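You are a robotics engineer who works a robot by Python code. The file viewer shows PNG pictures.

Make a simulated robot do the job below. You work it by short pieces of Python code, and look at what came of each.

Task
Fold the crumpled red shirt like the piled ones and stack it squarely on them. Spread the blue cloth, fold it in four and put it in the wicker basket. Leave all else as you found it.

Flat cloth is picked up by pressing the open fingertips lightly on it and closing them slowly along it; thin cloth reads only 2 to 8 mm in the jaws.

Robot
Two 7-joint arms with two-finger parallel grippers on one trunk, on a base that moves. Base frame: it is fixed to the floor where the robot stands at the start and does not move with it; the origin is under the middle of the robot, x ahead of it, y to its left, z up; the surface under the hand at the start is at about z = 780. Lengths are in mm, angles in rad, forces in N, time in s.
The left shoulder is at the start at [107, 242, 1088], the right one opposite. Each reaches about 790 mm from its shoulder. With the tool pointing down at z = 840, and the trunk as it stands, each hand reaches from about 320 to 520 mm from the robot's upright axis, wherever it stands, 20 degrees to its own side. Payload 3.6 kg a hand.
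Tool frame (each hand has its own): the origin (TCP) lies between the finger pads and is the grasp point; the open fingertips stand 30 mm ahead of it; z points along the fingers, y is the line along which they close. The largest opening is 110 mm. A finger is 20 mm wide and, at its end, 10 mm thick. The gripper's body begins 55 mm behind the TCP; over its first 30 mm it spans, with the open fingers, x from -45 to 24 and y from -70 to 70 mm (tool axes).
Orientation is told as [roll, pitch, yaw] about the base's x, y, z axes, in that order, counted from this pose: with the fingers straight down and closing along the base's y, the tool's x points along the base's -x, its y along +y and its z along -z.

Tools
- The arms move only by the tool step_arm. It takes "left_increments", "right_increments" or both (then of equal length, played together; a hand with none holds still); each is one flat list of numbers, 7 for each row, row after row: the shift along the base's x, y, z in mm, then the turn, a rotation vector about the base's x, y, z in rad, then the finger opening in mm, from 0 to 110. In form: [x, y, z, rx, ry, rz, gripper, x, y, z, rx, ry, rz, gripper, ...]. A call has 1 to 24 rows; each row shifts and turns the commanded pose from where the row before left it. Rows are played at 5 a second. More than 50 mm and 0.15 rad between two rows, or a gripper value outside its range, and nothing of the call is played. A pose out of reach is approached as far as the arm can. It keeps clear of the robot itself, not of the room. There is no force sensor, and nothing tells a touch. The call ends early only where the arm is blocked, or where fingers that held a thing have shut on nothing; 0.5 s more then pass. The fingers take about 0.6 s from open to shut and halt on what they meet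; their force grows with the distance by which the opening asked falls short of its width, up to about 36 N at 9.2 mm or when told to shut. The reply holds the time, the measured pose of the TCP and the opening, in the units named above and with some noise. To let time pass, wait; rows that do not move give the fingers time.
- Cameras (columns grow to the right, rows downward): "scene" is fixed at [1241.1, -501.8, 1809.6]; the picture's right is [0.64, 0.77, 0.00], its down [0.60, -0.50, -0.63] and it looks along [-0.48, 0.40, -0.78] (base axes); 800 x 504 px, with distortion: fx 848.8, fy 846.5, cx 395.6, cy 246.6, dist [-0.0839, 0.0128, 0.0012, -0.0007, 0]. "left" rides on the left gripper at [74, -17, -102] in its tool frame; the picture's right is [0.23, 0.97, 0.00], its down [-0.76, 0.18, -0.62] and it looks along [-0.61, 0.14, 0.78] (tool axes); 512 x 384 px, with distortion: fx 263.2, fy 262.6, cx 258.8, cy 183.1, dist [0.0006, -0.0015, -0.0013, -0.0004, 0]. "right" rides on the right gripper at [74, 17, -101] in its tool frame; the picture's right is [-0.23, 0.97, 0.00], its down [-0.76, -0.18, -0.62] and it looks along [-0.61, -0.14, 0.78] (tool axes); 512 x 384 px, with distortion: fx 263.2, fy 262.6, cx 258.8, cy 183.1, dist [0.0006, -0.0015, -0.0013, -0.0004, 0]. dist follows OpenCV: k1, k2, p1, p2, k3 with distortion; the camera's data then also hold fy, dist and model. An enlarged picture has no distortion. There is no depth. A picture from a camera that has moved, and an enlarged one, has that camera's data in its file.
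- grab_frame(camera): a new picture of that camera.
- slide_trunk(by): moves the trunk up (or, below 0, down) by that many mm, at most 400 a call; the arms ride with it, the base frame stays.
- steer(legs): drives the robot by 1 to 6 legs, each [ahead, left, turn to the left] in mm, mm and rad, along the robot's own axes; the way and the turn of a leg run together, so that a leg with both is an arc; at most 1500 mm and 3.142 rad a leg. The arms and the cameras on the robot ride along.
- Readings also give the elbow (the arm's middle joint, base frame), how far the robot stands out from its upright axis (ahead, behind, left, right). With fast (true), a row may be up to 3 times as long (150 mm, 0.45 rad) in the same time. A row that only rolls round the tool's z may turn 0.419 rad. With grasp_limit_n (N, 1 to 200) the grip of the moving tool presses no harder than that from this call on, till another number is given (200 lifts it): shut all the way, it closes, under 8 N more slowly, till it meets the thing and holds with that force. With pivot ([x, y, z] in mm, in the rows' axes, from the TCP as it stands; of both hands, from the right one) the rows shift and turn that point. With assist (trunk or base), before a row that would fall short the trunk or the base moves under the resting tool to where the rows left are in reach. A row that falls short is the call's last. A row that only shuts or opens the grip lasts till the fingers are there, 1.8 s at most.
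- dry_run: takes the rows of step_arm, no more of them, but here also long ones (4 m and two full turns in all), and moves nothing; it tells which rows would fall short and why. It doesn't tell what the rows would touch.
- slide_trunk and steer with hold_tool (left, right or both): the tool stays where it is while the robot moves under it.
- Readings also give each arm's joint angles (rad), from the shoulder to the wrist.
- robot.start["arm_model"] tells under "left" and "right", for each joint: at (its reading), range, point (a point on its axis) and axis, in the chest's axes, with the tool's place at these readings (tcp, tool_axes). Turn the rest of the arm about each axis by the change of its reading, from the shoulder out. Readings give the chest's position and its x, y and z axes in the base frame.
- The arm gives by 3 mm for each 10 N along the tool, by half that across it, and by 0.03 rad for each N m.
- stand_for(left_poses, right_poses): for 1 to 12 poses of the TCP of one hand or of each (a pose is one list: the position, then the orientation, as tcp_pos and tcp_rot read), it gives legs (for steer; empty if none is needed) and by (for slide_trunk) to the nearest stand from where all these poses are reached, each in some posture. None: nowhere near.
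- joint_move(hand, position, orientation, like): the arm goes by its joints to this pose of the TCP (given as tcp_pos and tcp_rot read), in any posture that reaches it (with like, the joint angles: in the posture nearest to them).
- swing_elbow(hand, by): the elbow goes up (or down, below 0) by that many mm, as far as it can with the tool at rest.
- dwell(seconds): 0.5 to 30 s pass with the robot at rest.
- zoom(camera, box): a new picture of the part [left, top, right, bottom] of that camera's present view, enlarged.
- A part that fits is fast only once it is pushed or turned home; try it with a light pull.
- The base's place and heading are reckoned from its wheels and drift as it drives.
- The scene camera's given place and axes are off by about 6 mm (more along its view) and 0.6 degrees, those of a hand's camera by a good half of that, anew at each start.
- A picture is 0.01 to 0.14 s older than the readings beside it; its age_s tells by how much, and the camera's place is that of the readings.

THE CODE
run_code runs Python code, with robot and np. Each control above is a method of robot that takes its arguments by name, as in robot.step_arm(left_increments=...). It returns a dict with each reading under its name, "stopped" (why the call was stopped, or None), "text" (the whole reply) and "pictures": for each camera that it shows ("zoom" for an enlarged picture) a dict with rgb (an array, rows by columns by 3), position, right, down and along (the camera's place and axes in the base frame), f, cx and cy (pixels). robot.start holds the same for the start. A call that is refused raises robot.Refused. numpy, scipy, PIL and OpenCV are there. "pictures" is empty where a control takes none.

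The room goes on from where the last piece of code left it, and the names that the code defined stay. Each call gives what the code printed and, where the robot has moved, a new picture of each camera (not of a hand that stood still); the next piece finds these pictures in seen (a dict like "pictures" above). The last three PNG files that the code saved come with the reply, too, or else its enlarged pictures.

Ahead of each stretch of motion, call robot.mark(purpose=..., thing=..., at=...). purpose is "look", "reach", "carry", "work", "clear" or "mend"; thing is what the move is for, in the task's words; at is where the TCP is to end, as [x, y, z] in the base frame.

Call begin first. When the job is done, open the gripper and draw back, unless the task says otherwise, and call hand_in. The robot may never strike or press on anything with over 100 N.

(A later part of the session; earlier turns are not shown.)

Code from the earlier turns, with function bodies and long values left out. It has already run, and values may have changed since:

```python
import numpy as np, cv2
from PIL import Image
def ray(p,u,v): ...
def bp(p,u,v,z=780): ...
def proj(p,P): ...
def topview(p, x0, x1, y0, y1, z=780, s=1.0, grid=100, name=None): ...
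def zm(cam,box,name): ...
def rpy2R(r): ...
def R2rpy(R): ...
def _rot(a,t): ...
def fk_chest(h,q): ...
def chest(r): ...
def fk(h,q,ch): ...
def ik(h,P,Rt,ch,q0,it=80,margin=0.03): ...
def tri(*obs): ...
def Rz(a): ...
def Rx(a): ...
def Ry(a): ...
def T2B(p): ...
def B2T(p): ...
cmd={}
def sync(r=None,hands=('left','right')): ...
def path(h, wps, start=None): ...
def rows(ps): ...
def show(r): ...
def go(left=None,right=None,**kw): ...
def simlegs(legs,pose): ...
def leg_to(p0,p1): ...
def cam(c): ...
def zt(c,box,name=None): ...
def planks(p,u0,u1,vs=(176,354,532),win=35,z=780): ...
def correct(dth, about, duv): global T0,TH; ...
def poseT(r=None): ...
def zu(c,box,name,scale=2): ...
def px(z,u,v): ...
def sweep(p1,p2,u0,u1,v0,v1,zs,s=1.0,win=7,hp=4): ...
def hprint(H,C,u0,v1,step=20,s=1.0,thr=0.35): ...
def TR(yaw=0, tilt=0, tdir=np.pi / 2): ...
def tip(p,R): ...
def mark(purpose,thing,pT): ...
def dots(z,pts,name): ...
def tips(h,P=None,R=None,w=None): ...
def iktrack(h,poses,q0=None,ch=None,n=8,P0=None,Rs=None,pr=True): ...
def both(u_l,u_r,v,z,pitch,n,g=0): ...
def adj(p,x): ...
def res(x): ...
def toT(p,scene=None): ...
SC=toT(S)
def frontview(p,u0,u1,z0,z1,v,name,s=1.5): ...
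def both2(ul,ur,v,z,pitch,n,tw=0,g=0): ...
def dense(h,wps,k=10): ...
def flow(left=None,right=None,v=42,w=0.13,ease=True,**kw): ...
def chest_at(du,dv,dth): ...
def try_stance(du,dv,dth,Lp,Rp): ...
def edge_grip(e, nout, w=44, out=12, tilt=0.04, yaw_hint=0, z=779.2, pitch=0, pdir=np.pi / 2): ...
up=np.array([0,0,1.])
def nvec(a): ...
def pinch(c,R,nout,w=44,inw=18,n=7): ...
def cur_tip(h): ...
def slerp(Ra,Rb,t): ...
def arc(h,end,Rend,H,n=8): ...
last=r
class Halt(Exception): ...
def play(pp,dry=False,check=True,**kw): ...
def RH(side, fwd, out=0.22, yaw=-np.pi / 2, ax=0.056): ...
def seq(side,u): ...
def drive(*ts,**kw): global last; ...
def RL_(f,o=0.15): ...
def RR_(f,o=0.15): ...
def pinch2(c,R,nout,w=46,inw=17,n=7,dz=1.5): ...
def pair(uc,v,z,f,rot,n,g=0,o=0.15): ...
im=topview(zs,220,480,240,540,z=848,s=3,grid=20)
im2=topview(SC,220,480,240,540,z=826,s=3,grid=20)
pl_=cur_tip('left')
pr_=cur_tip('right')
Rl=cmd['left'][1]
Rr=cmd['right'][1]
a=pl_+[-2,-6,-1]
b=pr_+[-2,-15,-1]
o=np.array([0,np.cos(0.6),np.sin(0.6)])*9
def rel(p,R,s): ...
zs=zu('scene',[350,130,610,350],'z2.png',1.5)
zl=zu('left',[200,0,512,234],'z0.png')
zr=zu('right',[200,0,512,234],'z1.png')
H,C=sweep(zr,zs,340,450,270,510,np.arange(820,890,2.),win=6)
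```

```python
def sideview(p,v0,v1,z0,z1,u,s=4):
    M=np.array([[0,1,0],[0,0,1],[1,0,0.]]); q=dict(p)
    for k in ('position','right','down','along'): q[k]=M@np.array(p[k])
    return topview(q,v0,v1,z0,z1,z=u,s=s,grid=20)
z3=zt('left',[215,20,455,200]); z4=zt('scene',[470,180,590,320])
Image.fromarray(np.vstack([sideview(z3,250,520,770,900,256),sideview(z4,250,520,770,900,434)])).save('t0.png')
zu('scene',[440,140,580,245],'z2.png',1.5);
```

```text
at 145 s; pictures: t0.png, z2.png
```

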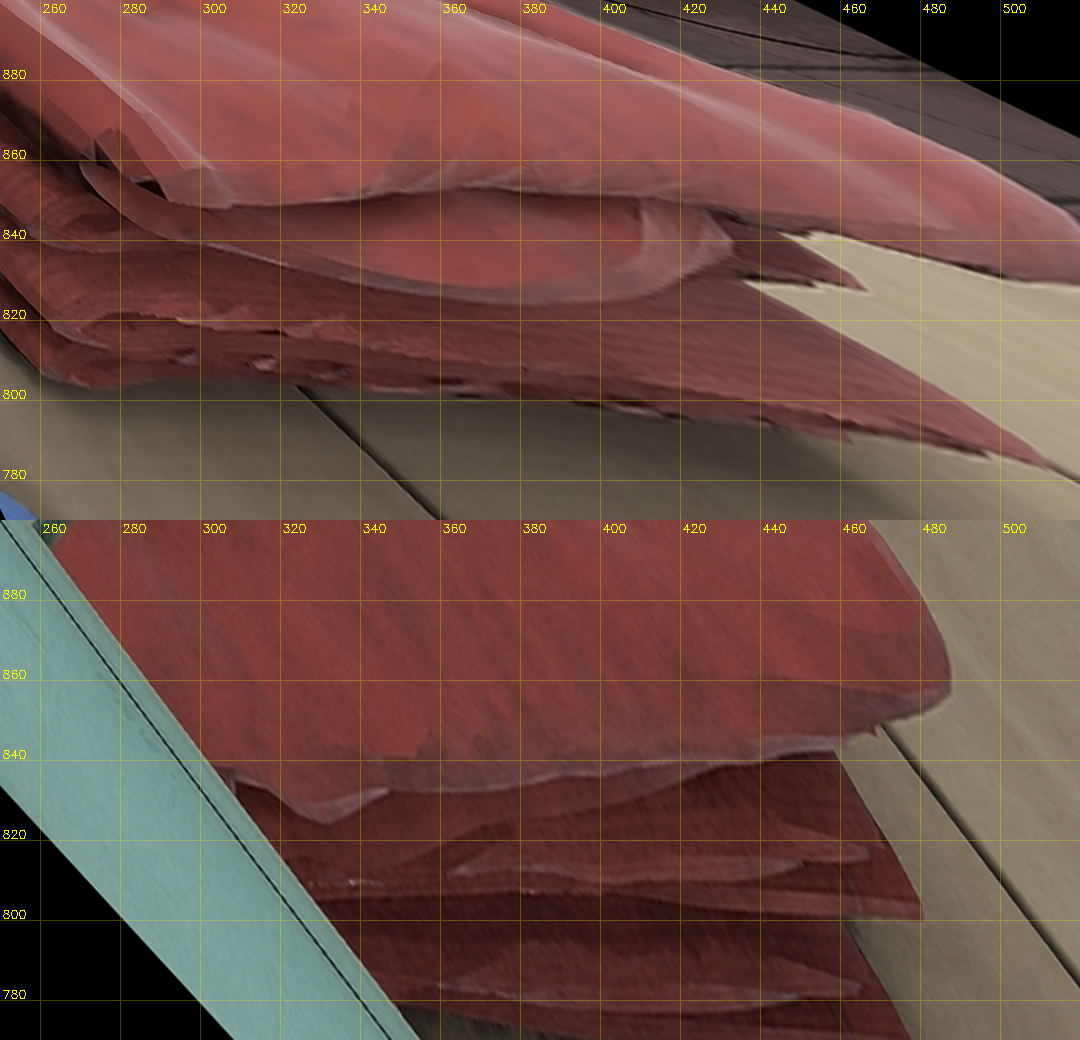

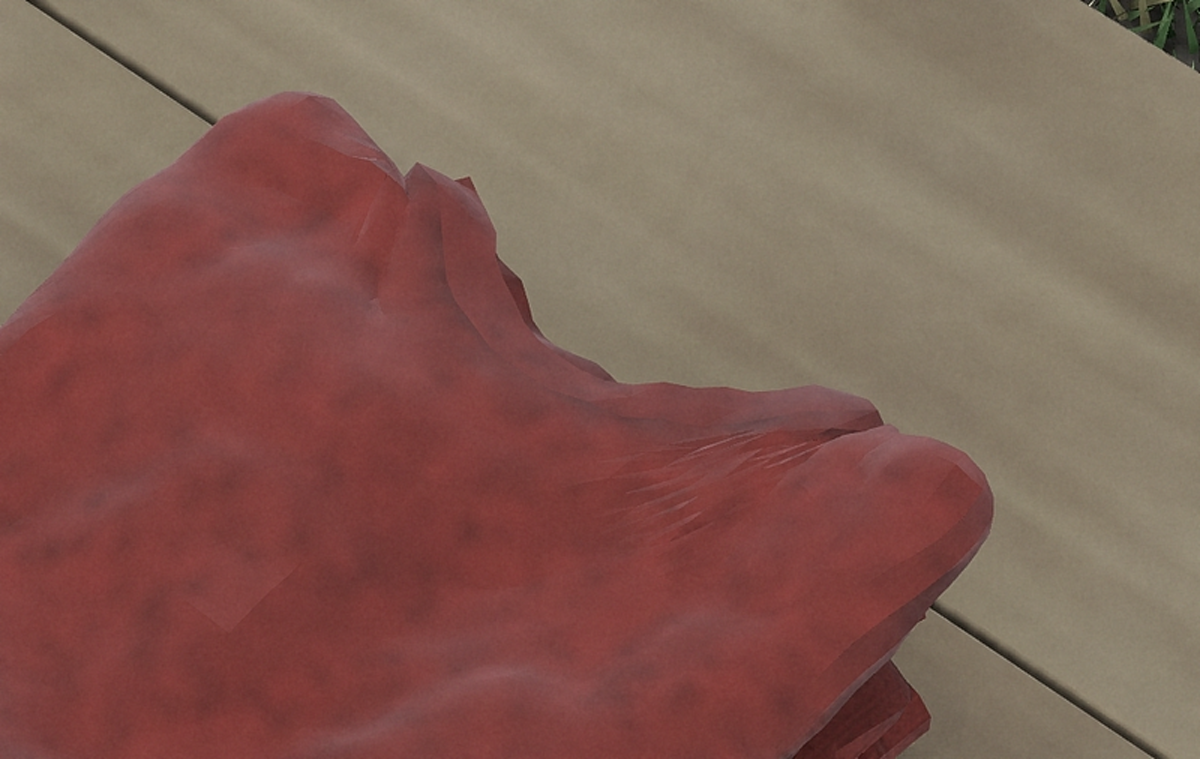

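```python
mark('reach','blue cloth',[110,150,850])
drive((275,-290,np.pi/2+0.04))
pl=cam('left'); pr=cam('right'); ps=cam('scene')
print('left',planks(pl,-20,700,vs=(176,350,523))); print('right',planks(pr,0,900,vs=(176,350,523)))
Image.fromarray(np.hstack([topview(p_,-30,320,50,330,z=790,s=2.2,grid=50) for p_ in (pl,pr)])).save('t0.png')
```

```text
drive None [ 273.376 -286.689    1.62 ] []
left {350: (123, np.float64(347.4), np.float64(-0.0043), 47, np.float64(-15.0), np.float64(261.0)), 523: (111, np.float64(515.5), np.float64(-0.0139), 43, np.float64(-15.0), np.float64(237.0))}
right {350: (158, np.float64(341.3), np.float64(0.0109), 20, np.float64(101.0), np.float64(215.0)), 523: (179, np.float64(506.5), np.float64(0.0111), 27, np.float64(101.0), np.float64(257.0))}
at 147 s; pictures: scene, right, left, t0.png
```

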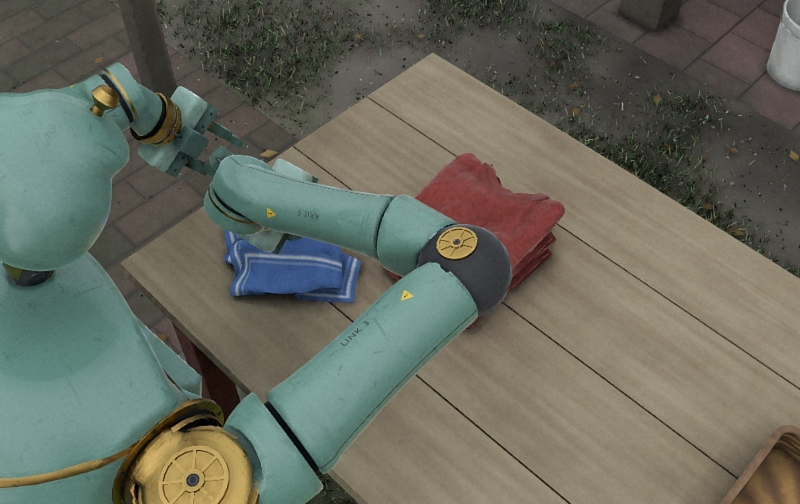

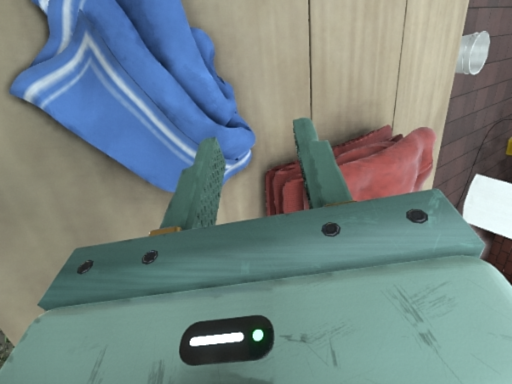

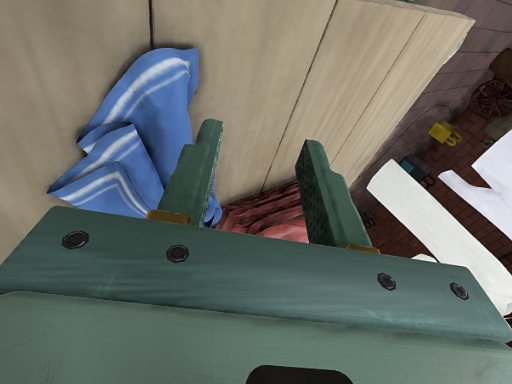

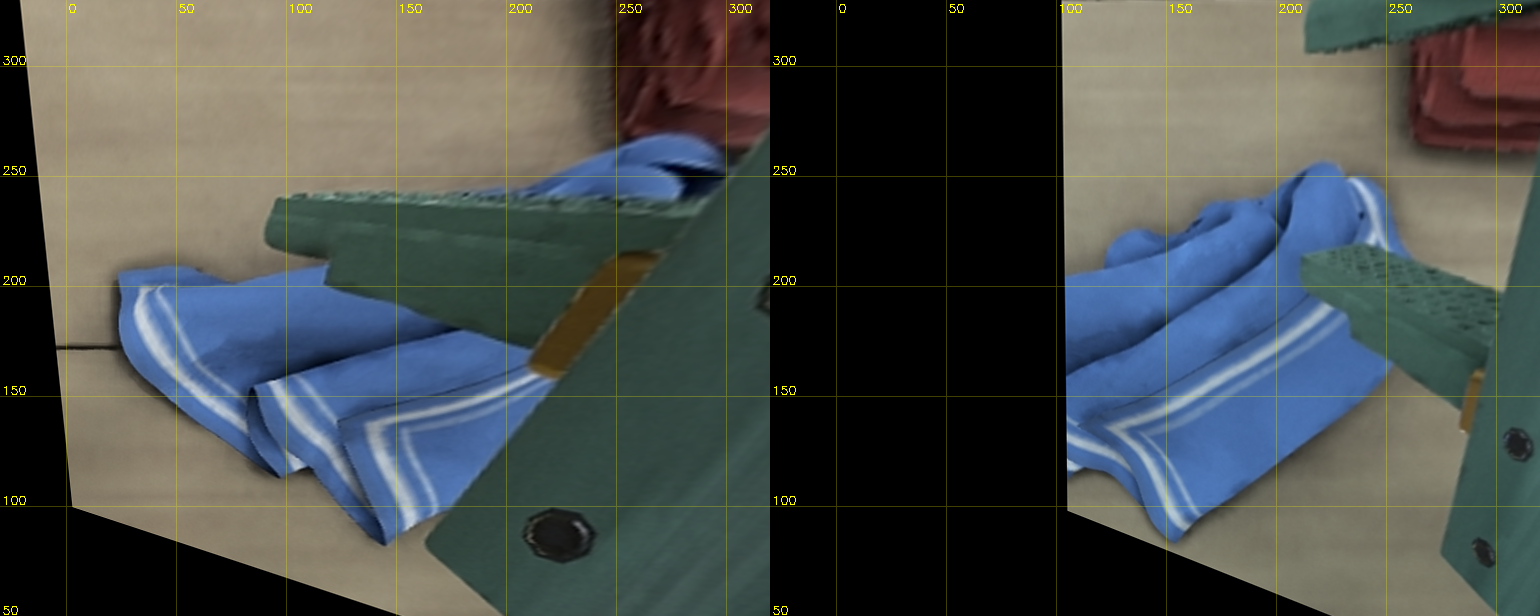

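```python
zl=zu('left',[30,35,250,215],'z0.png'); zr=zu('right',[0,0,270,205],'z1.png'); zs=zu('scene',[210,215,370,320],'z2.png',1.5)
```

```text
at 147 s; pictures: z0.png, z1.png, z2.png
```

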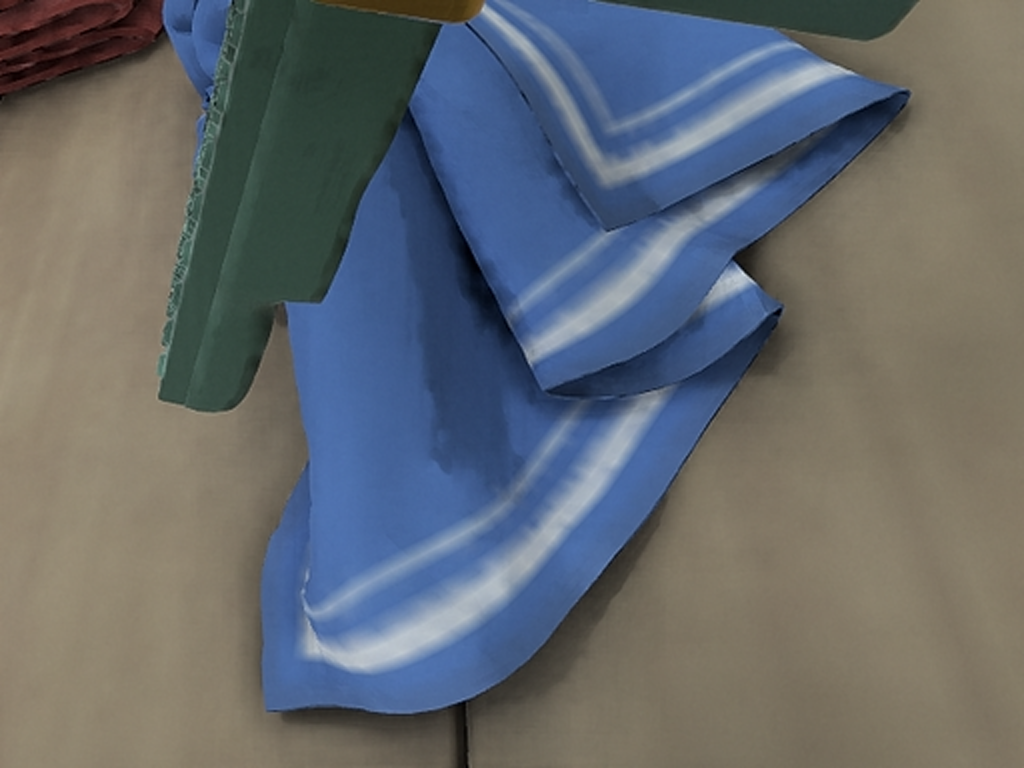

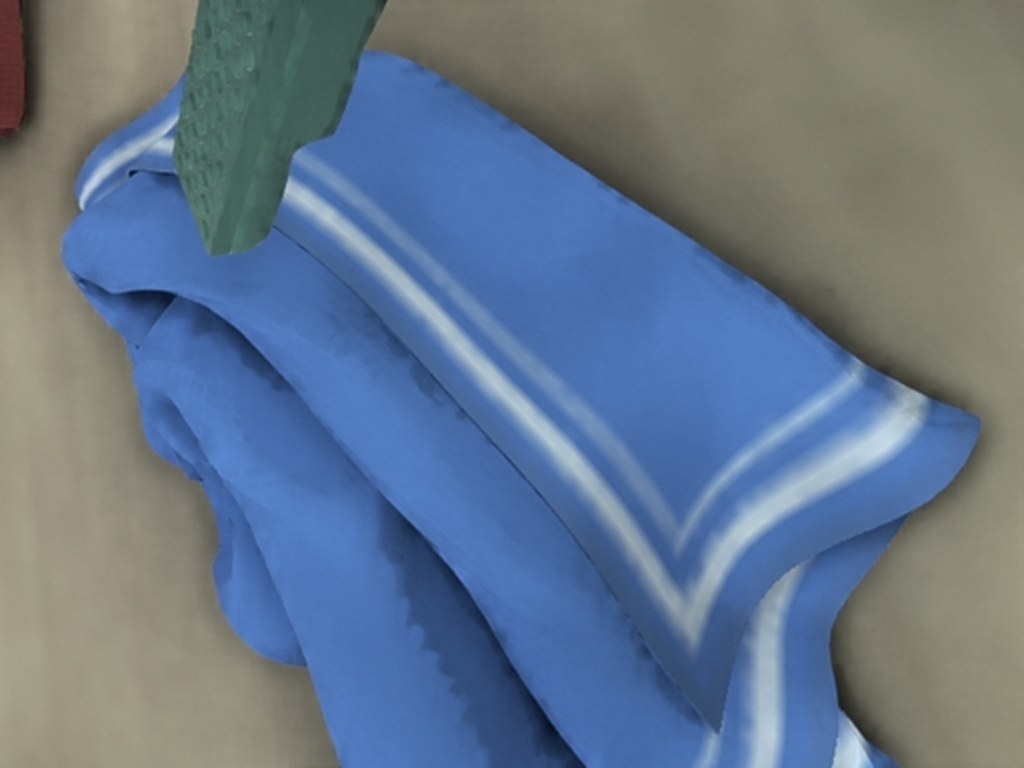

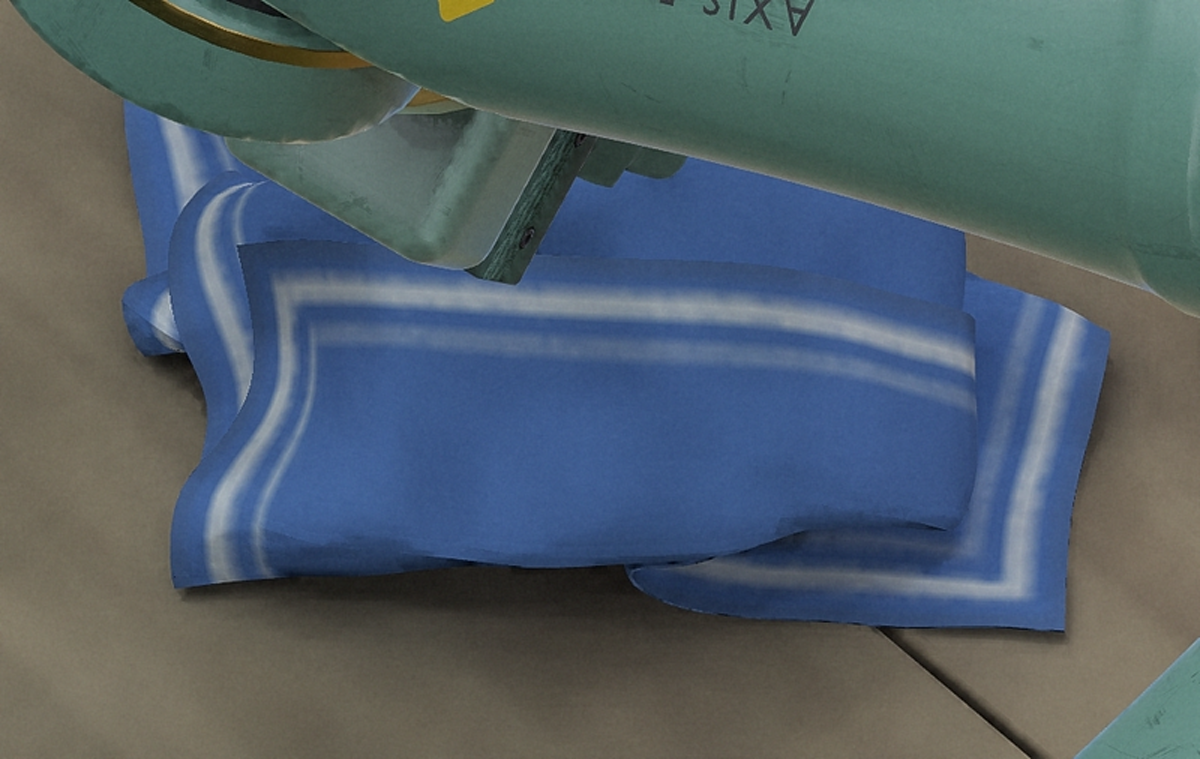

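```python
print('C2',tri(px(zl,610,230),px(zr,718,728)),tri(px(zl,610,230),px(zr,718,728),px(zs,238,246)))
print('C2 stripe',tri(px(zl,610,183),px(zr,692,645)),' inner',tri(px(zl,610,132),px(zr,678,550)))
print('fold',tri(px(zl,907,95),px(zr,978,420)))
print('C3',bp(*px(zl,267,712),782))
def epi(pa,pts_a,pb,poly_b):
    # match points of an edge in a to a polyline of the same edge in b
    out=[]; B=np.array(poly_b,float); t=np.linspace(0,len(B)-1,200); Bd=np.c_[np.interp(t,range(len(B)),B[:,0]),np.interp(t,range(len(B)),B[:,1])]
    for a in pts_a:
        c=[tri(px(pa,*a),px(pb,*b)) for b in Bd]; i=int(np.argmin([x[1][0] for x in c])); out.append((c[i][0].round(1),c[i][1][0]))
    return out
print('T hem',epi(zl,[(660,210),(720,185),(780,155),(840,118)],zr,[(718,728),(735,660),(755,605),(790,570),(850,540),(905,515),(955,480),(978,430)]))
print('M hem',epi(zl,[(740,255),(700,305),(790,215)],zr,[(905,515),(865,570),(835,620),(832,680),(838,740)]))
print('T long hem',epi(zl,[(580,190),(550,140),(520,90)],zr,[(718,728),(670,670),(620,605),(560,525),(500,455),(420,360)]))
topview(zl,0,170,80,230,z=783,s=5,grid=10,name='t0.png')
H,C=sweep(zl,zr,100,200,90,200,np.arange(778,840,1.5),s=2,win=4,hp=5); hprint(H,C,100,200,step=8,s=2,thr=0.6)
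```

```text
C2 (array([112.29957118, 136.27435723, 801.68792304]), [np.float64(0.5), np.float64(0.5)]) (array([110.07370163, 135.69451839, 805.68393428]), [np.float64(1.3), np.float64(2.9), np.float64(2.4)])
C2 stripe (array([124.38603244, 135.40426055, 802.38653652]), [np.float64(0.2), np.float64(0.2)])  inner (array([138.76360597, 133.21892672, 802.92329707]), [np.float64(0.2), np.float64(0.2)])
fold (array([154.25685732,  81.53230639, 780.52282325]), [np.float64(0.4), np.float64(0.4)])
C3 [ 26.91379058 209.83675482 782.        ]
T hem [(array([123.5, 128.3, 792.9]), np.float64(0.0)), (array([133.5, 117.2, 786.5]), np.float64(0.0)), (array([138. , 105.7, 787.1]), np.float64(0.1)), (array([143.2,  94. , 788.8]), np.float64(0.0))]
M hem [(array([116.2, 117.2, 783.8]), np.float64(0.0)), (array([107. , 122.7, 782.2]), np.float64(3.3)), (array([130.9, 107. , 776.8]), np.float64(0.0))]
T long hem [(array([122.5, 140.6, 804. ]), np.float64(0.0)), (array([131.3, 143.7, 811.3]), np.float64(0.0)), (array([140.4, 146.8, 818.8]), np.float64(0.0))]
      100  108  116  124  132  140  148  156  164  172  180  188  196
 200    .   -0   -2   -2   -2   -2   -2   34   60   55   54    2   -2
 192    .   -2   -2    8    7    .   37    .    .   43   12    7   -2
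 184    .    .   19   22    .   42    .    .    .   46   44    .   12
 176    .    .   30    .   49   44    .    .   50   48   46   44   43
 168    .    .   19   20   25   38    .   55   50   49   48   48    .
 160    .    .   16   19   24   31   60    .   54   54    .    .    .
 152    .   -0   26   25   25   38   38   60    .    .    .    .   34
 144    .    .   22   24   25   26   34   36    .    .   38   40   16
 136   38    .    .   20   20   20   26   30   -2   46   38    .    .
 128   36    .    .    .    .    .    .   19   52    .    .   -2    4
 120   42    .    .    .   25   25    .   18   16   18   10    4    4
 112   44    .   -0   -2    .   55    1   16   16   16   16    .    .
 104    .   -2   -2   -2   48    .    1    2   16   20    .    .    .
  96    .    .    1   -2   -2    6    1    1    .    .    .    .    .
at 147 s; pictures: t0.png
```

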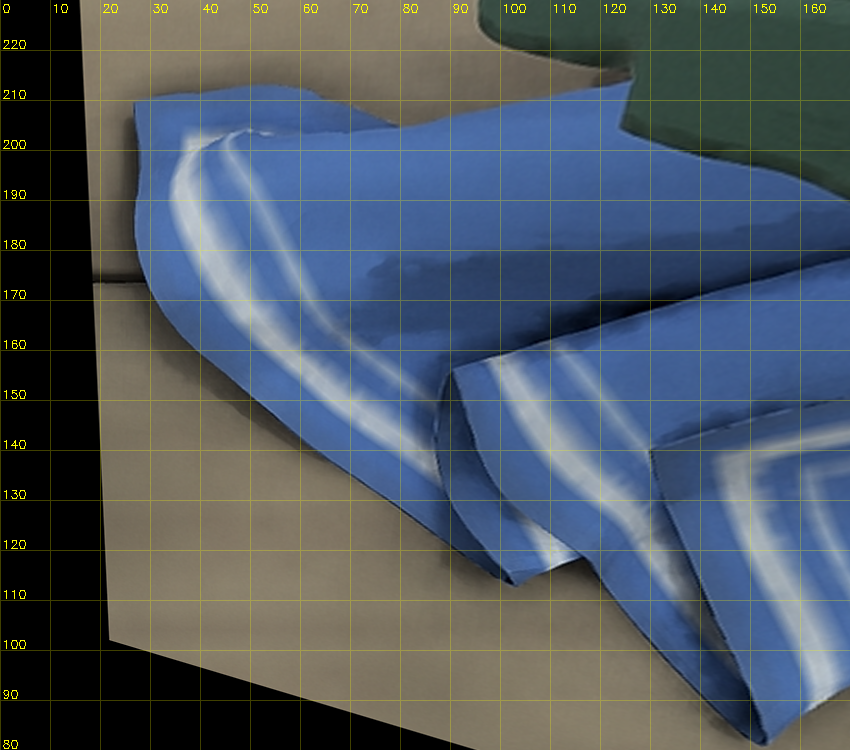

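```python
cL,RB=edge_grip([27,198],np.pi,w=36,out=8,tilt=0.03,yaw_hint=-np.pi)
mark('reach','blue cloth (corner)',B2T(tip(cL,RB)))
Rv=TR(-np.pi/2,1.1,np.pi)
Wl=[(7,tip([30,200,900],RB),TR(-2.4,0.2),40),(6,tip(cL+up*65,RB),RB,36)]
Wr=[(6,T2B([300,170,1010]),TR(-np.pi/2,0.5,2.6),60),(7,T2B([390,150,1070]),Rv,70)]
flow(left=Wl,right=Wr)
zl=zu('left',[130,0,390,195],'z0.png'); dots(zl,tips('left',tip(cL,RB),RB,36),'z0.png')
```

```text
t=150.9 stopped=None
 left: T[ 35.9 198.1 874.4] cmdT[ 36.1 198.  874.2] w=35.4 q=[ 1.26  0.74 -0.93  1.93  2.22 -2.43 -1.25] elbowT=[-177.   15.  973.]
 right: T[ 390.9  150.2 1070.3] cmdT[ 390.  150. 1070.] w=70.1 q=[ 1.46  1.16 -0.91  2.19 -1.23  1.13 -0.91] elbowT=[ 780.  -11. 1055.]
at 151 s; pictures: scene, right, left, z0.png
```

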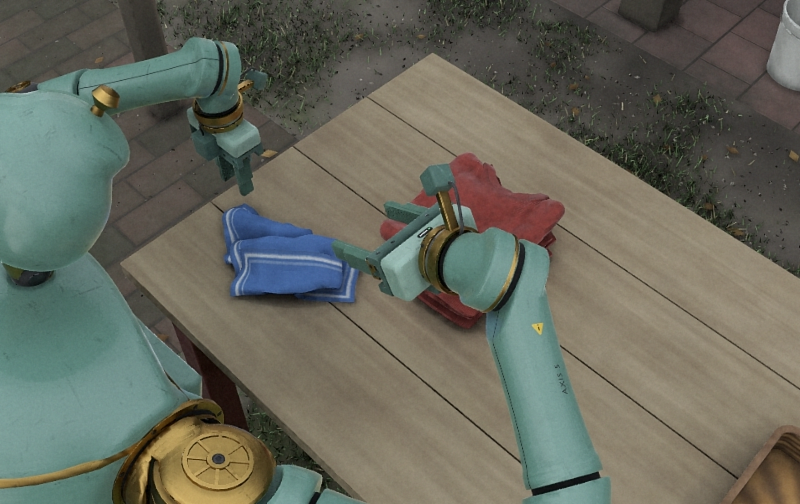

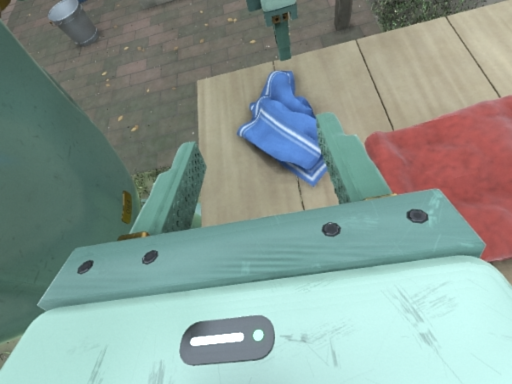

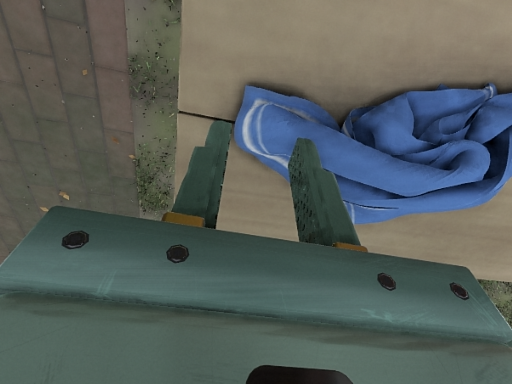

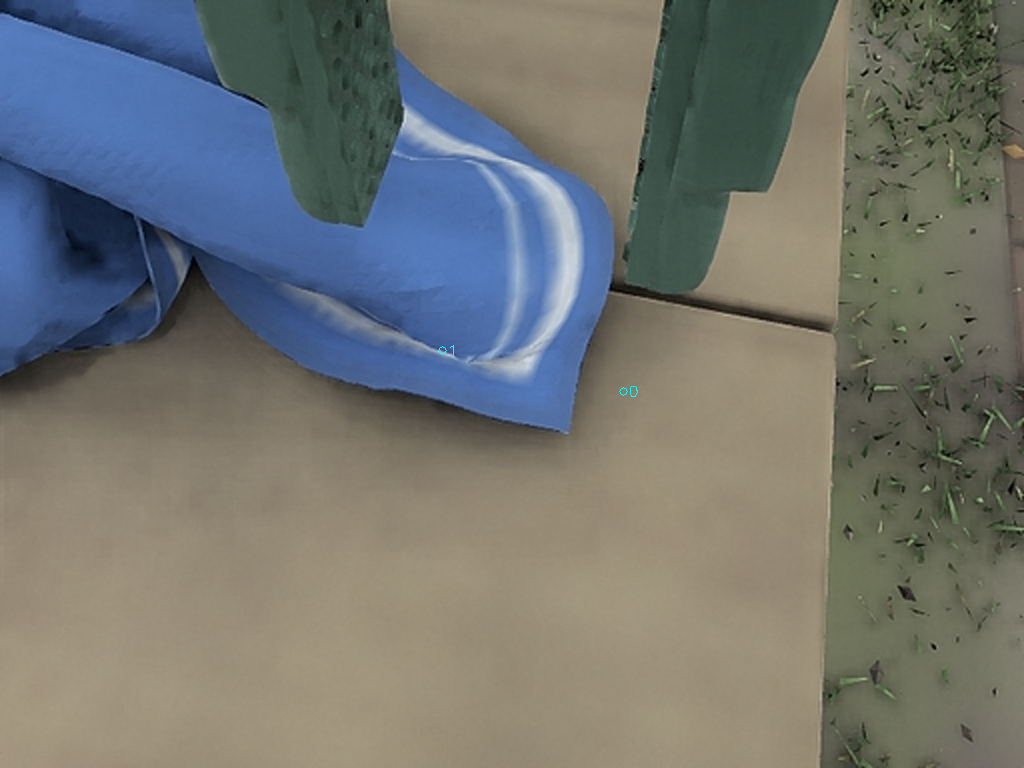

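```python
cL=cL+[1,-3,0]
go(left=pinch(cL,RB,np.pi,w=36,inw=14,n=6))
zl=zu('left',[130,0,390,195],'z0.png')
if last['left_gripper_width']>0.4:
    mark('work','blue cloth (lift by a corner to open it)',[90,170,1250])
    R1=TR(-2.7,0.15,0.8); R2=TR(-2.0,0.5,0.8); R3=TR(-np.pi/2,0.85,1.2)
    flow(left=[(4,tip([55,195,900],R1),R1,0),(5,tip([85,175,1080],R2),R2,0),(5,tip([100,170,1255],R3),R3,0)],v=36)
    zr=zu('right',[130,0,390,195],'z1.png'); zs=zu('scene',[150,0,400,300],'z2.png',1.5)
```

```text
t=153.2 stopped=None
 left: T[ 51.1 195.2 809.3] cmdT[ 51.1 195.  808.6] w=1.7 q=[ 1.06  0.66 -0.87  1.9   1.97 -2.37 -1.35] elbowT=[-156.    1.  923.]
 right: T[ 390.9  149.8 1070.3] cmdT[ 390.  150. 1070.] w=70.1 q=[ 1.47  1.16 -0.91  2.19 -1.23  1.13 -0.9 ] elbowT=[ 780.  -11. 1054.]
t=157.0 stopped=None
 left: T[  91.6  148.9 1275.1] cmdT[  91.8  149.  1274.8] w=1.7 q=[ 2.32  0.78 -0.96  1.99  2.4  -2.15  0.44] elbowT=[-1.840e+02 -1.000e+00  1.218e+03]
 right: T[ 390.8  149.9 1070.4] cmdT[ 390.  150. 1070.] w=70.1 q=[ 1.47  1.16 -0.91  2.19 -1.23  1.13 -0.9 ] elbowT=[ 780.  -11. 1054.]
at 158 s; pictures: scene, left, z0.png, z1.png, z2.png
```

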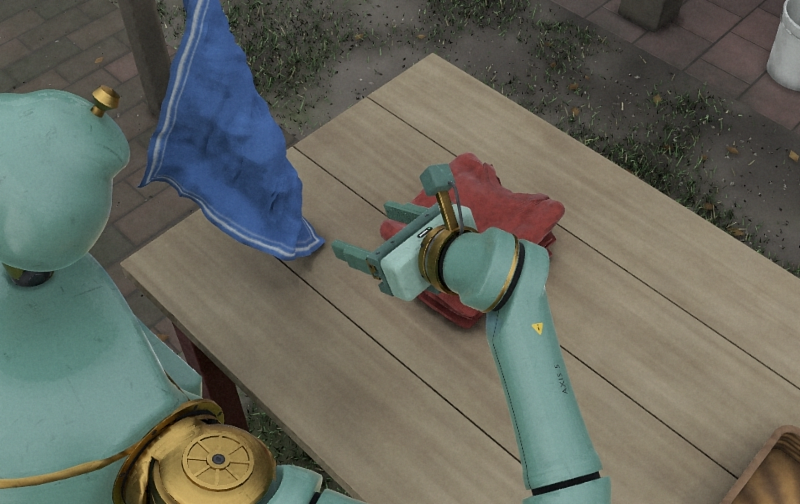

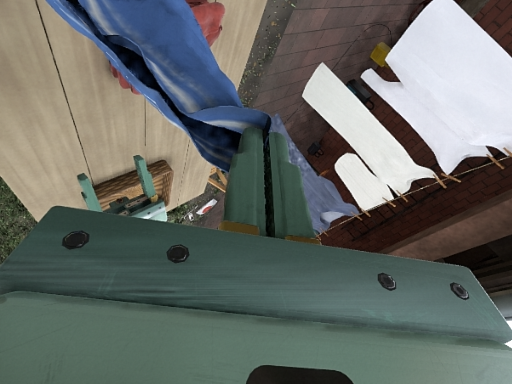

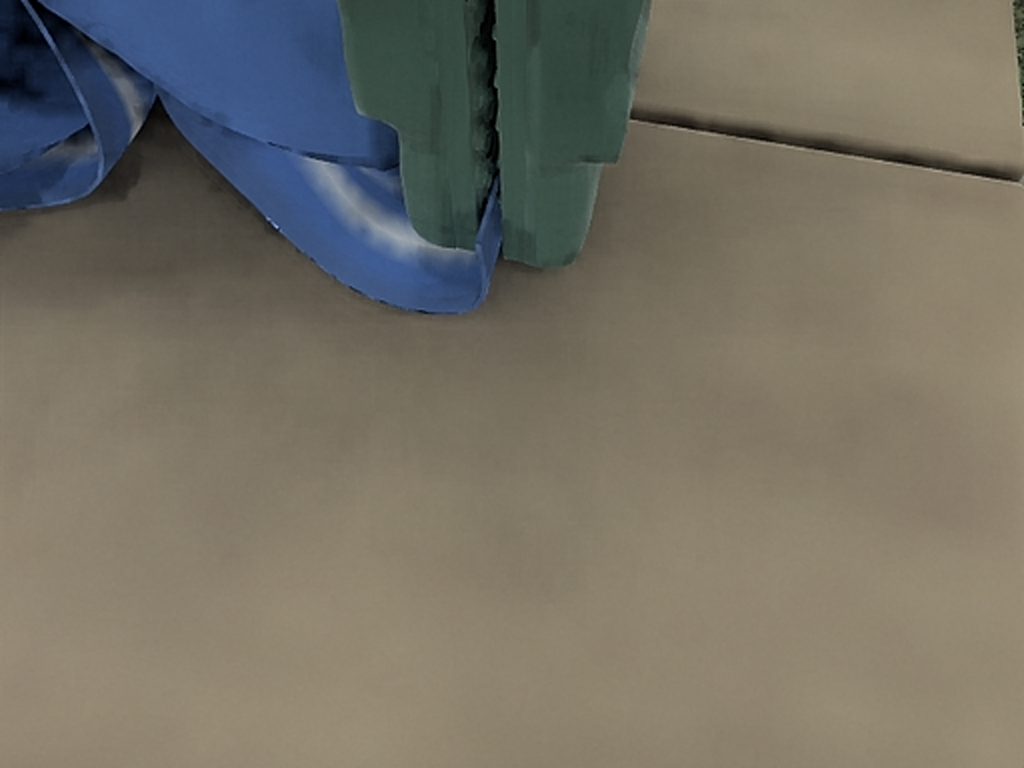

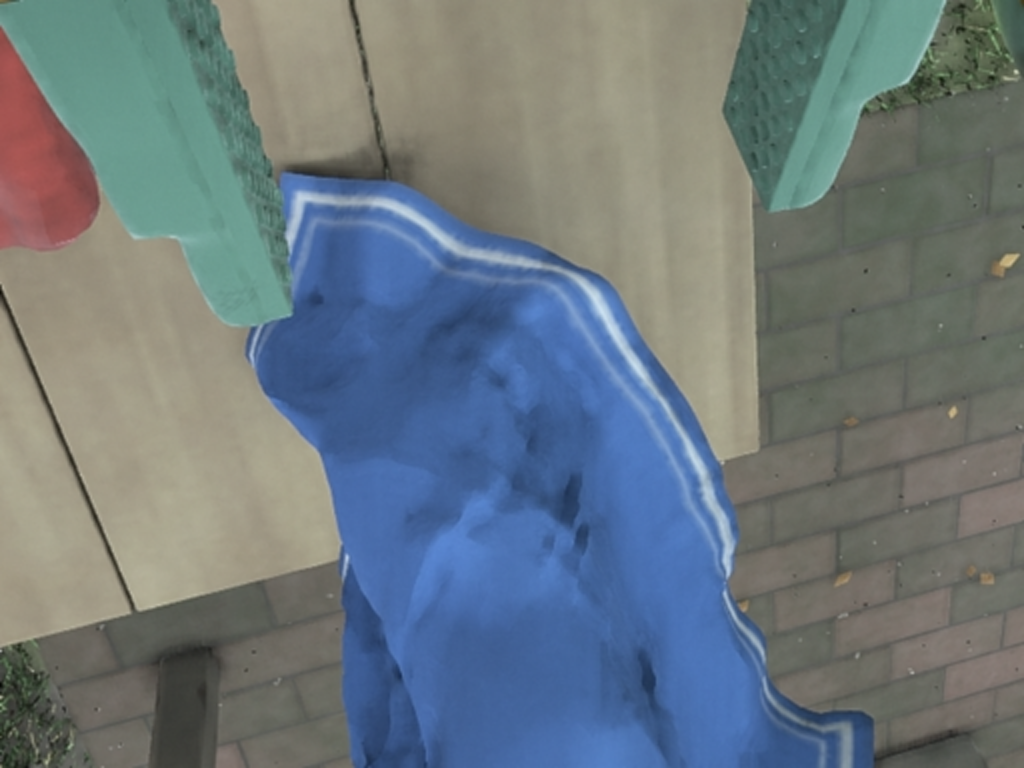

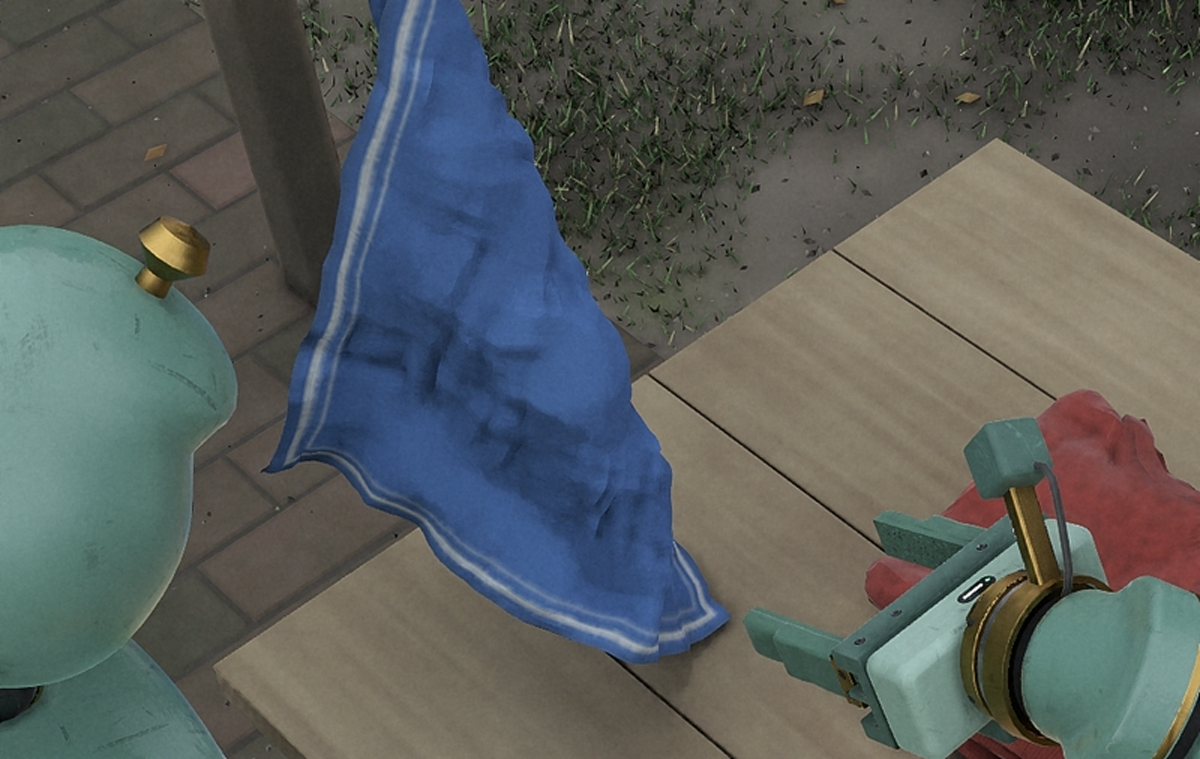

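```python
import inspect
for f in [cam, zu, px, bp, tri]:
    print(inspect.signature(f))
print(poseT(), cur_tip('left'), cur_tip('right'))
ps=cam('scene'); pr=cam('right'); pl=cam('left')
im=np.zeros((504+384,1024,3),np.uint8)
im[:504,:800]=ps['rgb']; im[504:,:512]=pl['rgb'][::-1,::-1]; im[504:,512:]=pr['rgb'][::-1,::-1]
Image.fromarray(im).save('all.png')
zs=zu('scene',[60,40,280,280],'zs.png',1)
zr=zu('right',[40,0,472,384],'zr.png',1)
print(zs['rgb'].shape, zr['rgb'].shape, zs.get('scale'))
```

```text
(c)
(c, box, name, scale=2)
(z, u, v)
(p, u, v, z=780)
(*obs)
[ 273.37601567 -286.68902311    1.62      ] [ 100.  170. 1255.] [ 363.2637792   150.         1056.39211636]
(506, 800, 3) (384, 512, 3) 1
at 160 s; pictures: all.png, zs.png, zr.png
```

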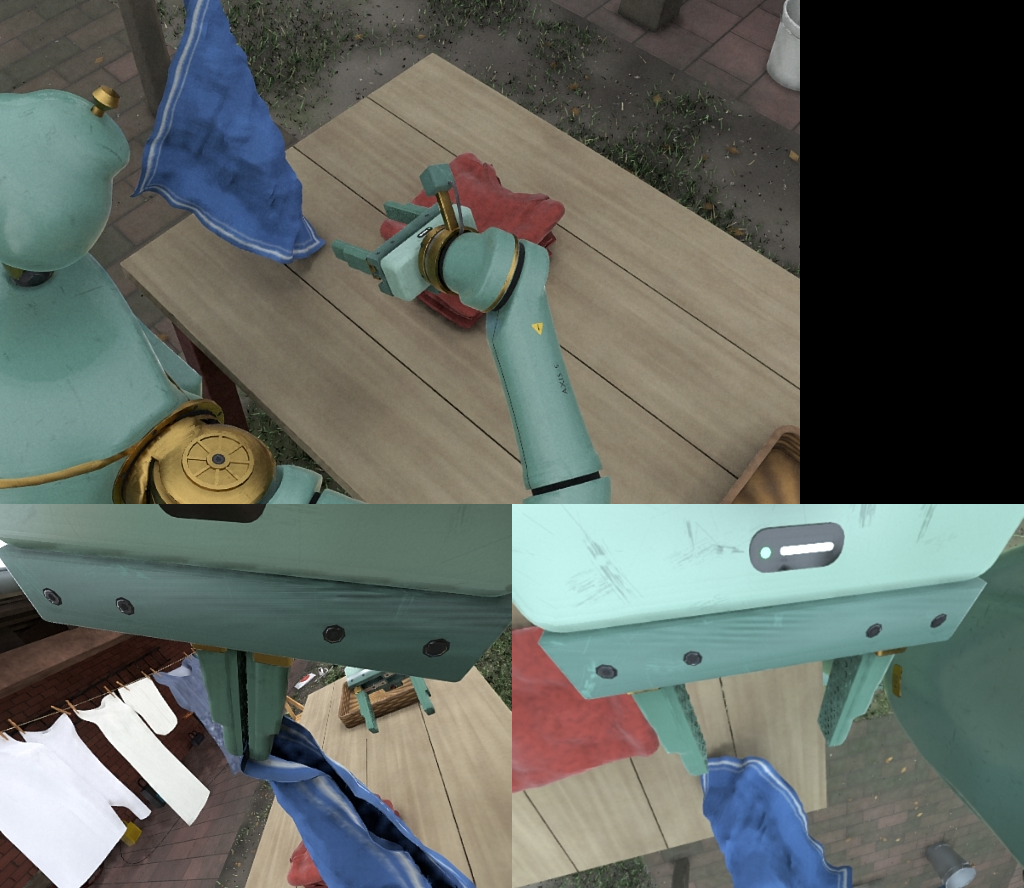

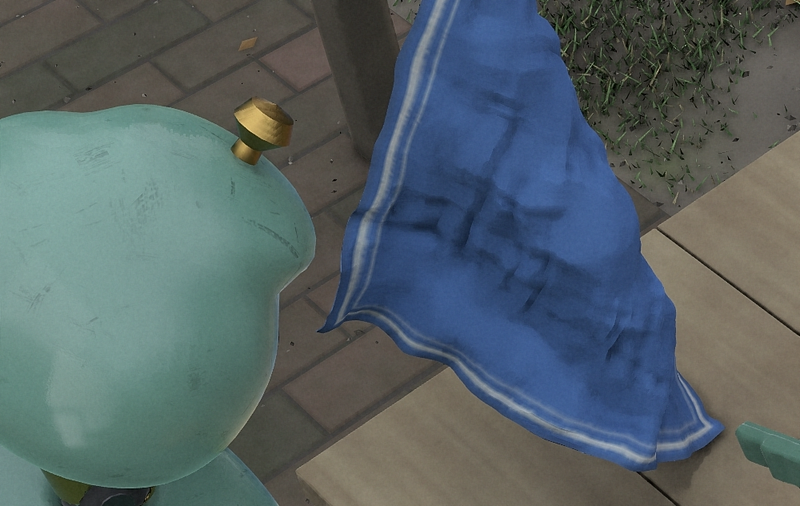

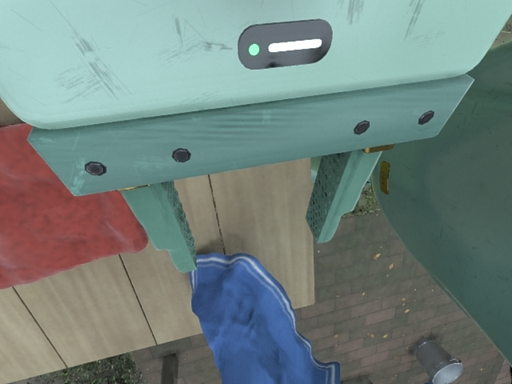

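```python
zr=zu('right',[120,0,320,150],'zr.png',2)
zl=zu('left',[0,0,300,225],'zl.png',2)
print(zr['rgb'].shape, zr.get('scale'))
```

```text
(384, 512, 3) 2
at 160 s; pictures: zr.png, zl.png
```

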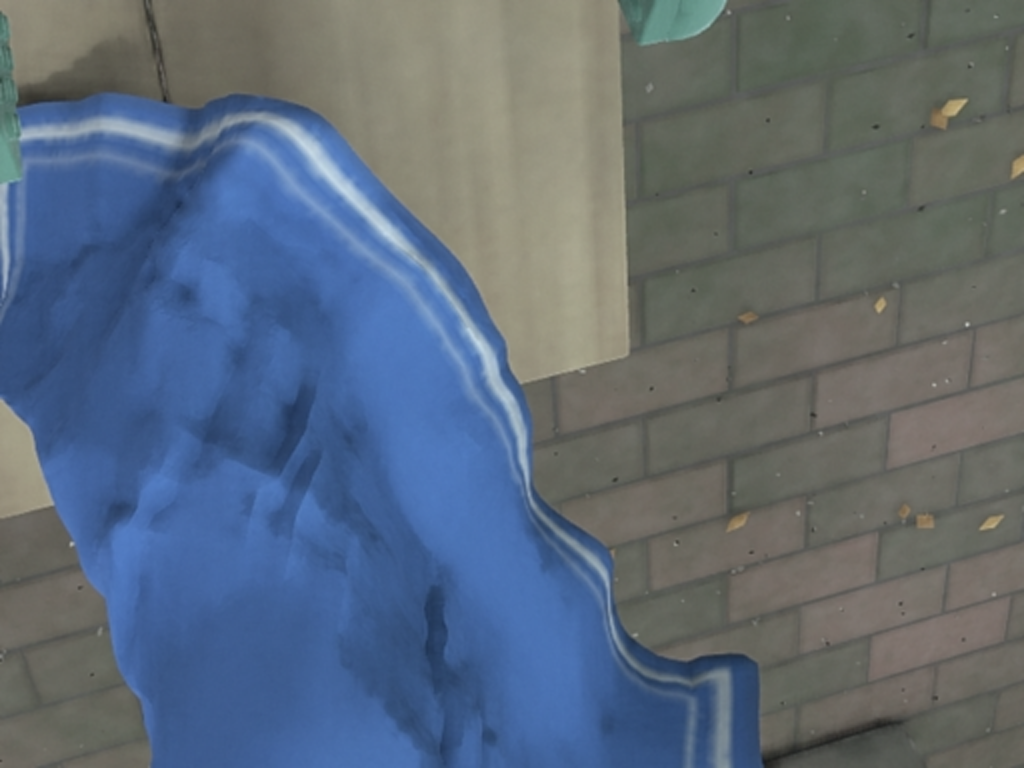

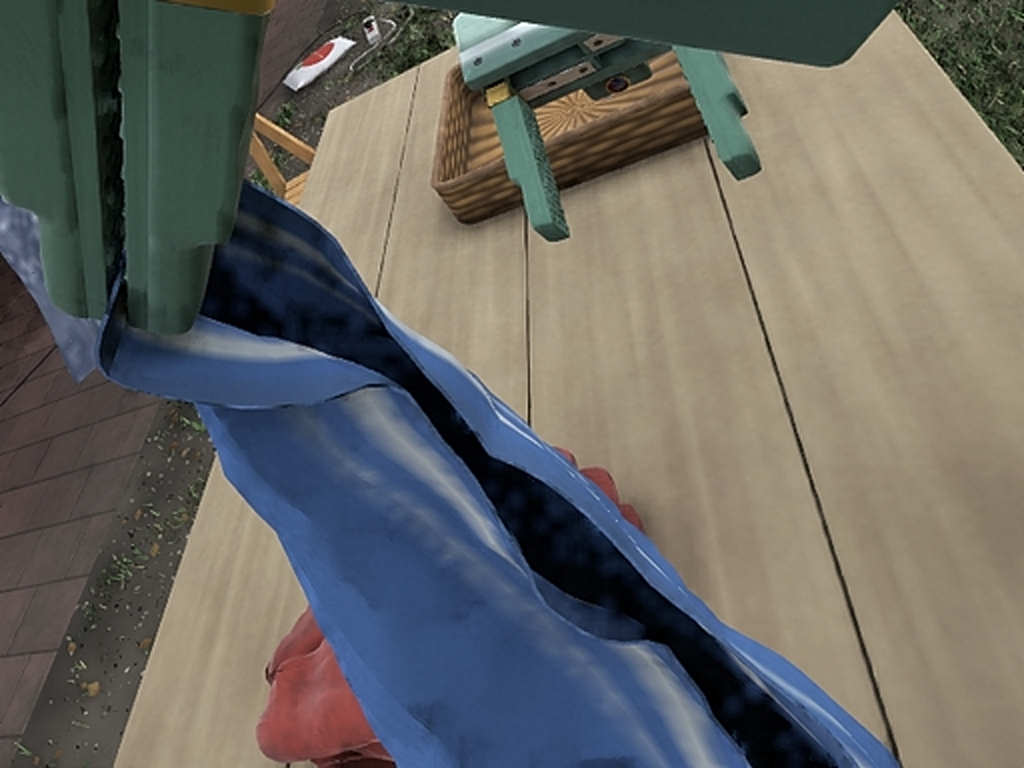

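```python
zs2=zu('scene',[110,130,230,250],'zs2.png',1)
print(zs2['rgb'].shape)
print('corner',tri(px(zs,318,331),px(zr,752,660)))
print('stripe corner',tri(px(zs,340,316),px(zr,722,675)))
print('bump',tri(px(zs,412,354),px(zr,606,548)))
print('bottom fold',tri(px(zs,655,468),px(zr,190,108)))
print('bottom b',tri(px(zs,565,450),px(zr,300,105)))
print('scene cam',zs['position'],zr['position'])
```

```text
(506, 800, 3)
corner (array([ 37.51511235,  31.15499091, 948.69654514]), [np.float64(3.7), np.float64(3.7)])
stripe corner (array([ 45.51335568,  45.06031007, 956.29381065]), [np.float64(5.0), np.float64(5.0)])
bump (array([ 81.55866894,  69.24517857, 931.57004204]), [np.float64(2.5), np.float64(2.5)])
bottom fold (array([199.09816701, 162.63008886, 833.82881426]), [np.float64(1.5), np.float64(1.5)])
bottom b (array([159.39637989, 127.24570278, 824.1676528 ]), [np.float64(18.5), np.float64(18.5)])
scene cam [ 829.87032467 -251.50571719 1796.86575029] [ 448.64190967  167.84171997 1181.7       ]
at 160 s; pictures: zs2.png
```

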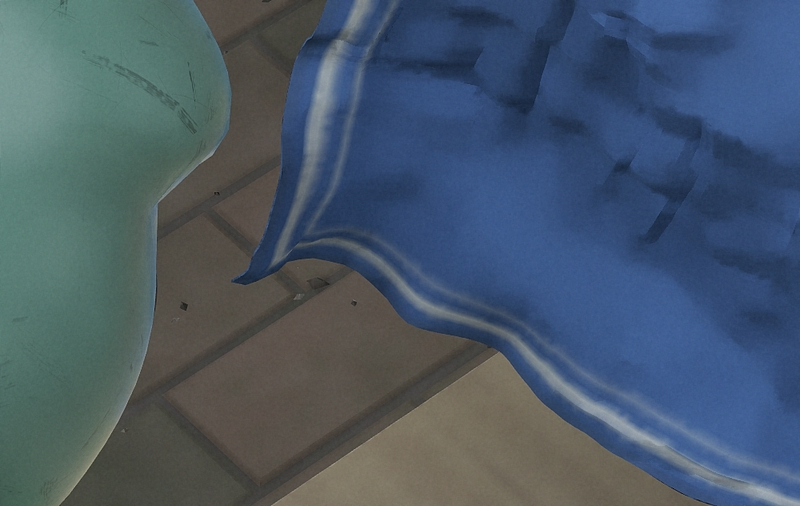

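```python
print(last['text'])
am=robot.start['arm_model']
print(am['left'].keys() if isinstance(am['left'],dict) else type(am['left']))
print(am['left'])
print(proj(ps,[[640,130,1000],[640,170,1000],[600,200,1000],[460,410,780],[820,410,780],[820,50,780],[460,50,780]]).round())
```

```text
time: 157.0
left_tcp_pos: [446.9, -170.6, 1275.1]
left_tcp_rot: [0.813, -0.28, 0.03]
left_gripper_width: 1.7
left_joint angles: [2.32, 0.777, -0.956, 1.991, 2.405, -2.15, 0.44]
left_elbow: [195.8, -359.0, 1218.1]
right_tcp_pos: [742.7, -125.8, 1070.4]
right_tcp_rot: [0.002, 1.101, 0.143]
right_gripper_width: 70.1
right_joint angles: [1.466, 1.159, -0.909, 2.19, -1.23, 1.127, -0.904]
right_elbow: [1151.1, -228.0, 1054.1]
left joints allow a turn about the tool's z of: [3.84, -2.967]
trunk travel left (down, up): [-206.0, 557.0]
robot x, y, heading: [690.5, -574.9, 1.767]
stands out: [490.0, 320.0, 520.0, 590.0]
chest position: [674.2, -488.5, 1092.6]
chest axes: [[-0.1904, 0.9506, -0.2451], [-0.9805, -0.1964, 0.0], [-0.0481, 0.2403, 0.9695]]
dict_keys(['at', 'range', 'point', 'axis', 'slides', 'tcp', 'tool_axes'])
{'at': [1.98392, 0.69272, -1.57411, 2.14606, 2.36946, -1.94639, 2.09195], 'range': [[-1.15192, 2.96706], [-0.40143, 2.56563], [-2.56563, 2.56563], [0.03491, 2.51327], [-2.86234, 2.86234], [-2.86234, 2.86234], [-3.00197, 3.00197]], 'point': [[19.3, 173.7, 0.1], [19.3, 241.8, 0.1], [85.2, 301.5, 29.1], [256.2, 418.6, 104.0], [292.7, 330.5, 119.7], [314.0, 136.0, 128.5], [327.3, 136.4, 75.1]], 'axis': [[0.0, -1.0, 0.0], [-0.402, 0.0, 0.9156], [-0.7045, -0.6387, -0.3093], [0.4001, 0.0025, -0.9165], [-0.1085, 0.9931, -0.0447], [-0.8523, 0.4243, 0.306], [-0.2425, -0.008, 0.9701]], 'slides': [False, False, False, False, False, False, False], 'tcp': [360.0, 137.5, -55.8], 'tool_axes':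 [[-0.9701, -0.0039, -0.2425], [-0.0057, 1.0, 0.0068], [0.2425, 0.008, -0.9701]]}
[[531. 417.]
 [555. 392.]
 [543. 352.]
 [539. 285.]
 [752. 440.]
 [587. 652.]
 [363. 447.]]
at 160 s; pictures: none, as the robot has not moved
```

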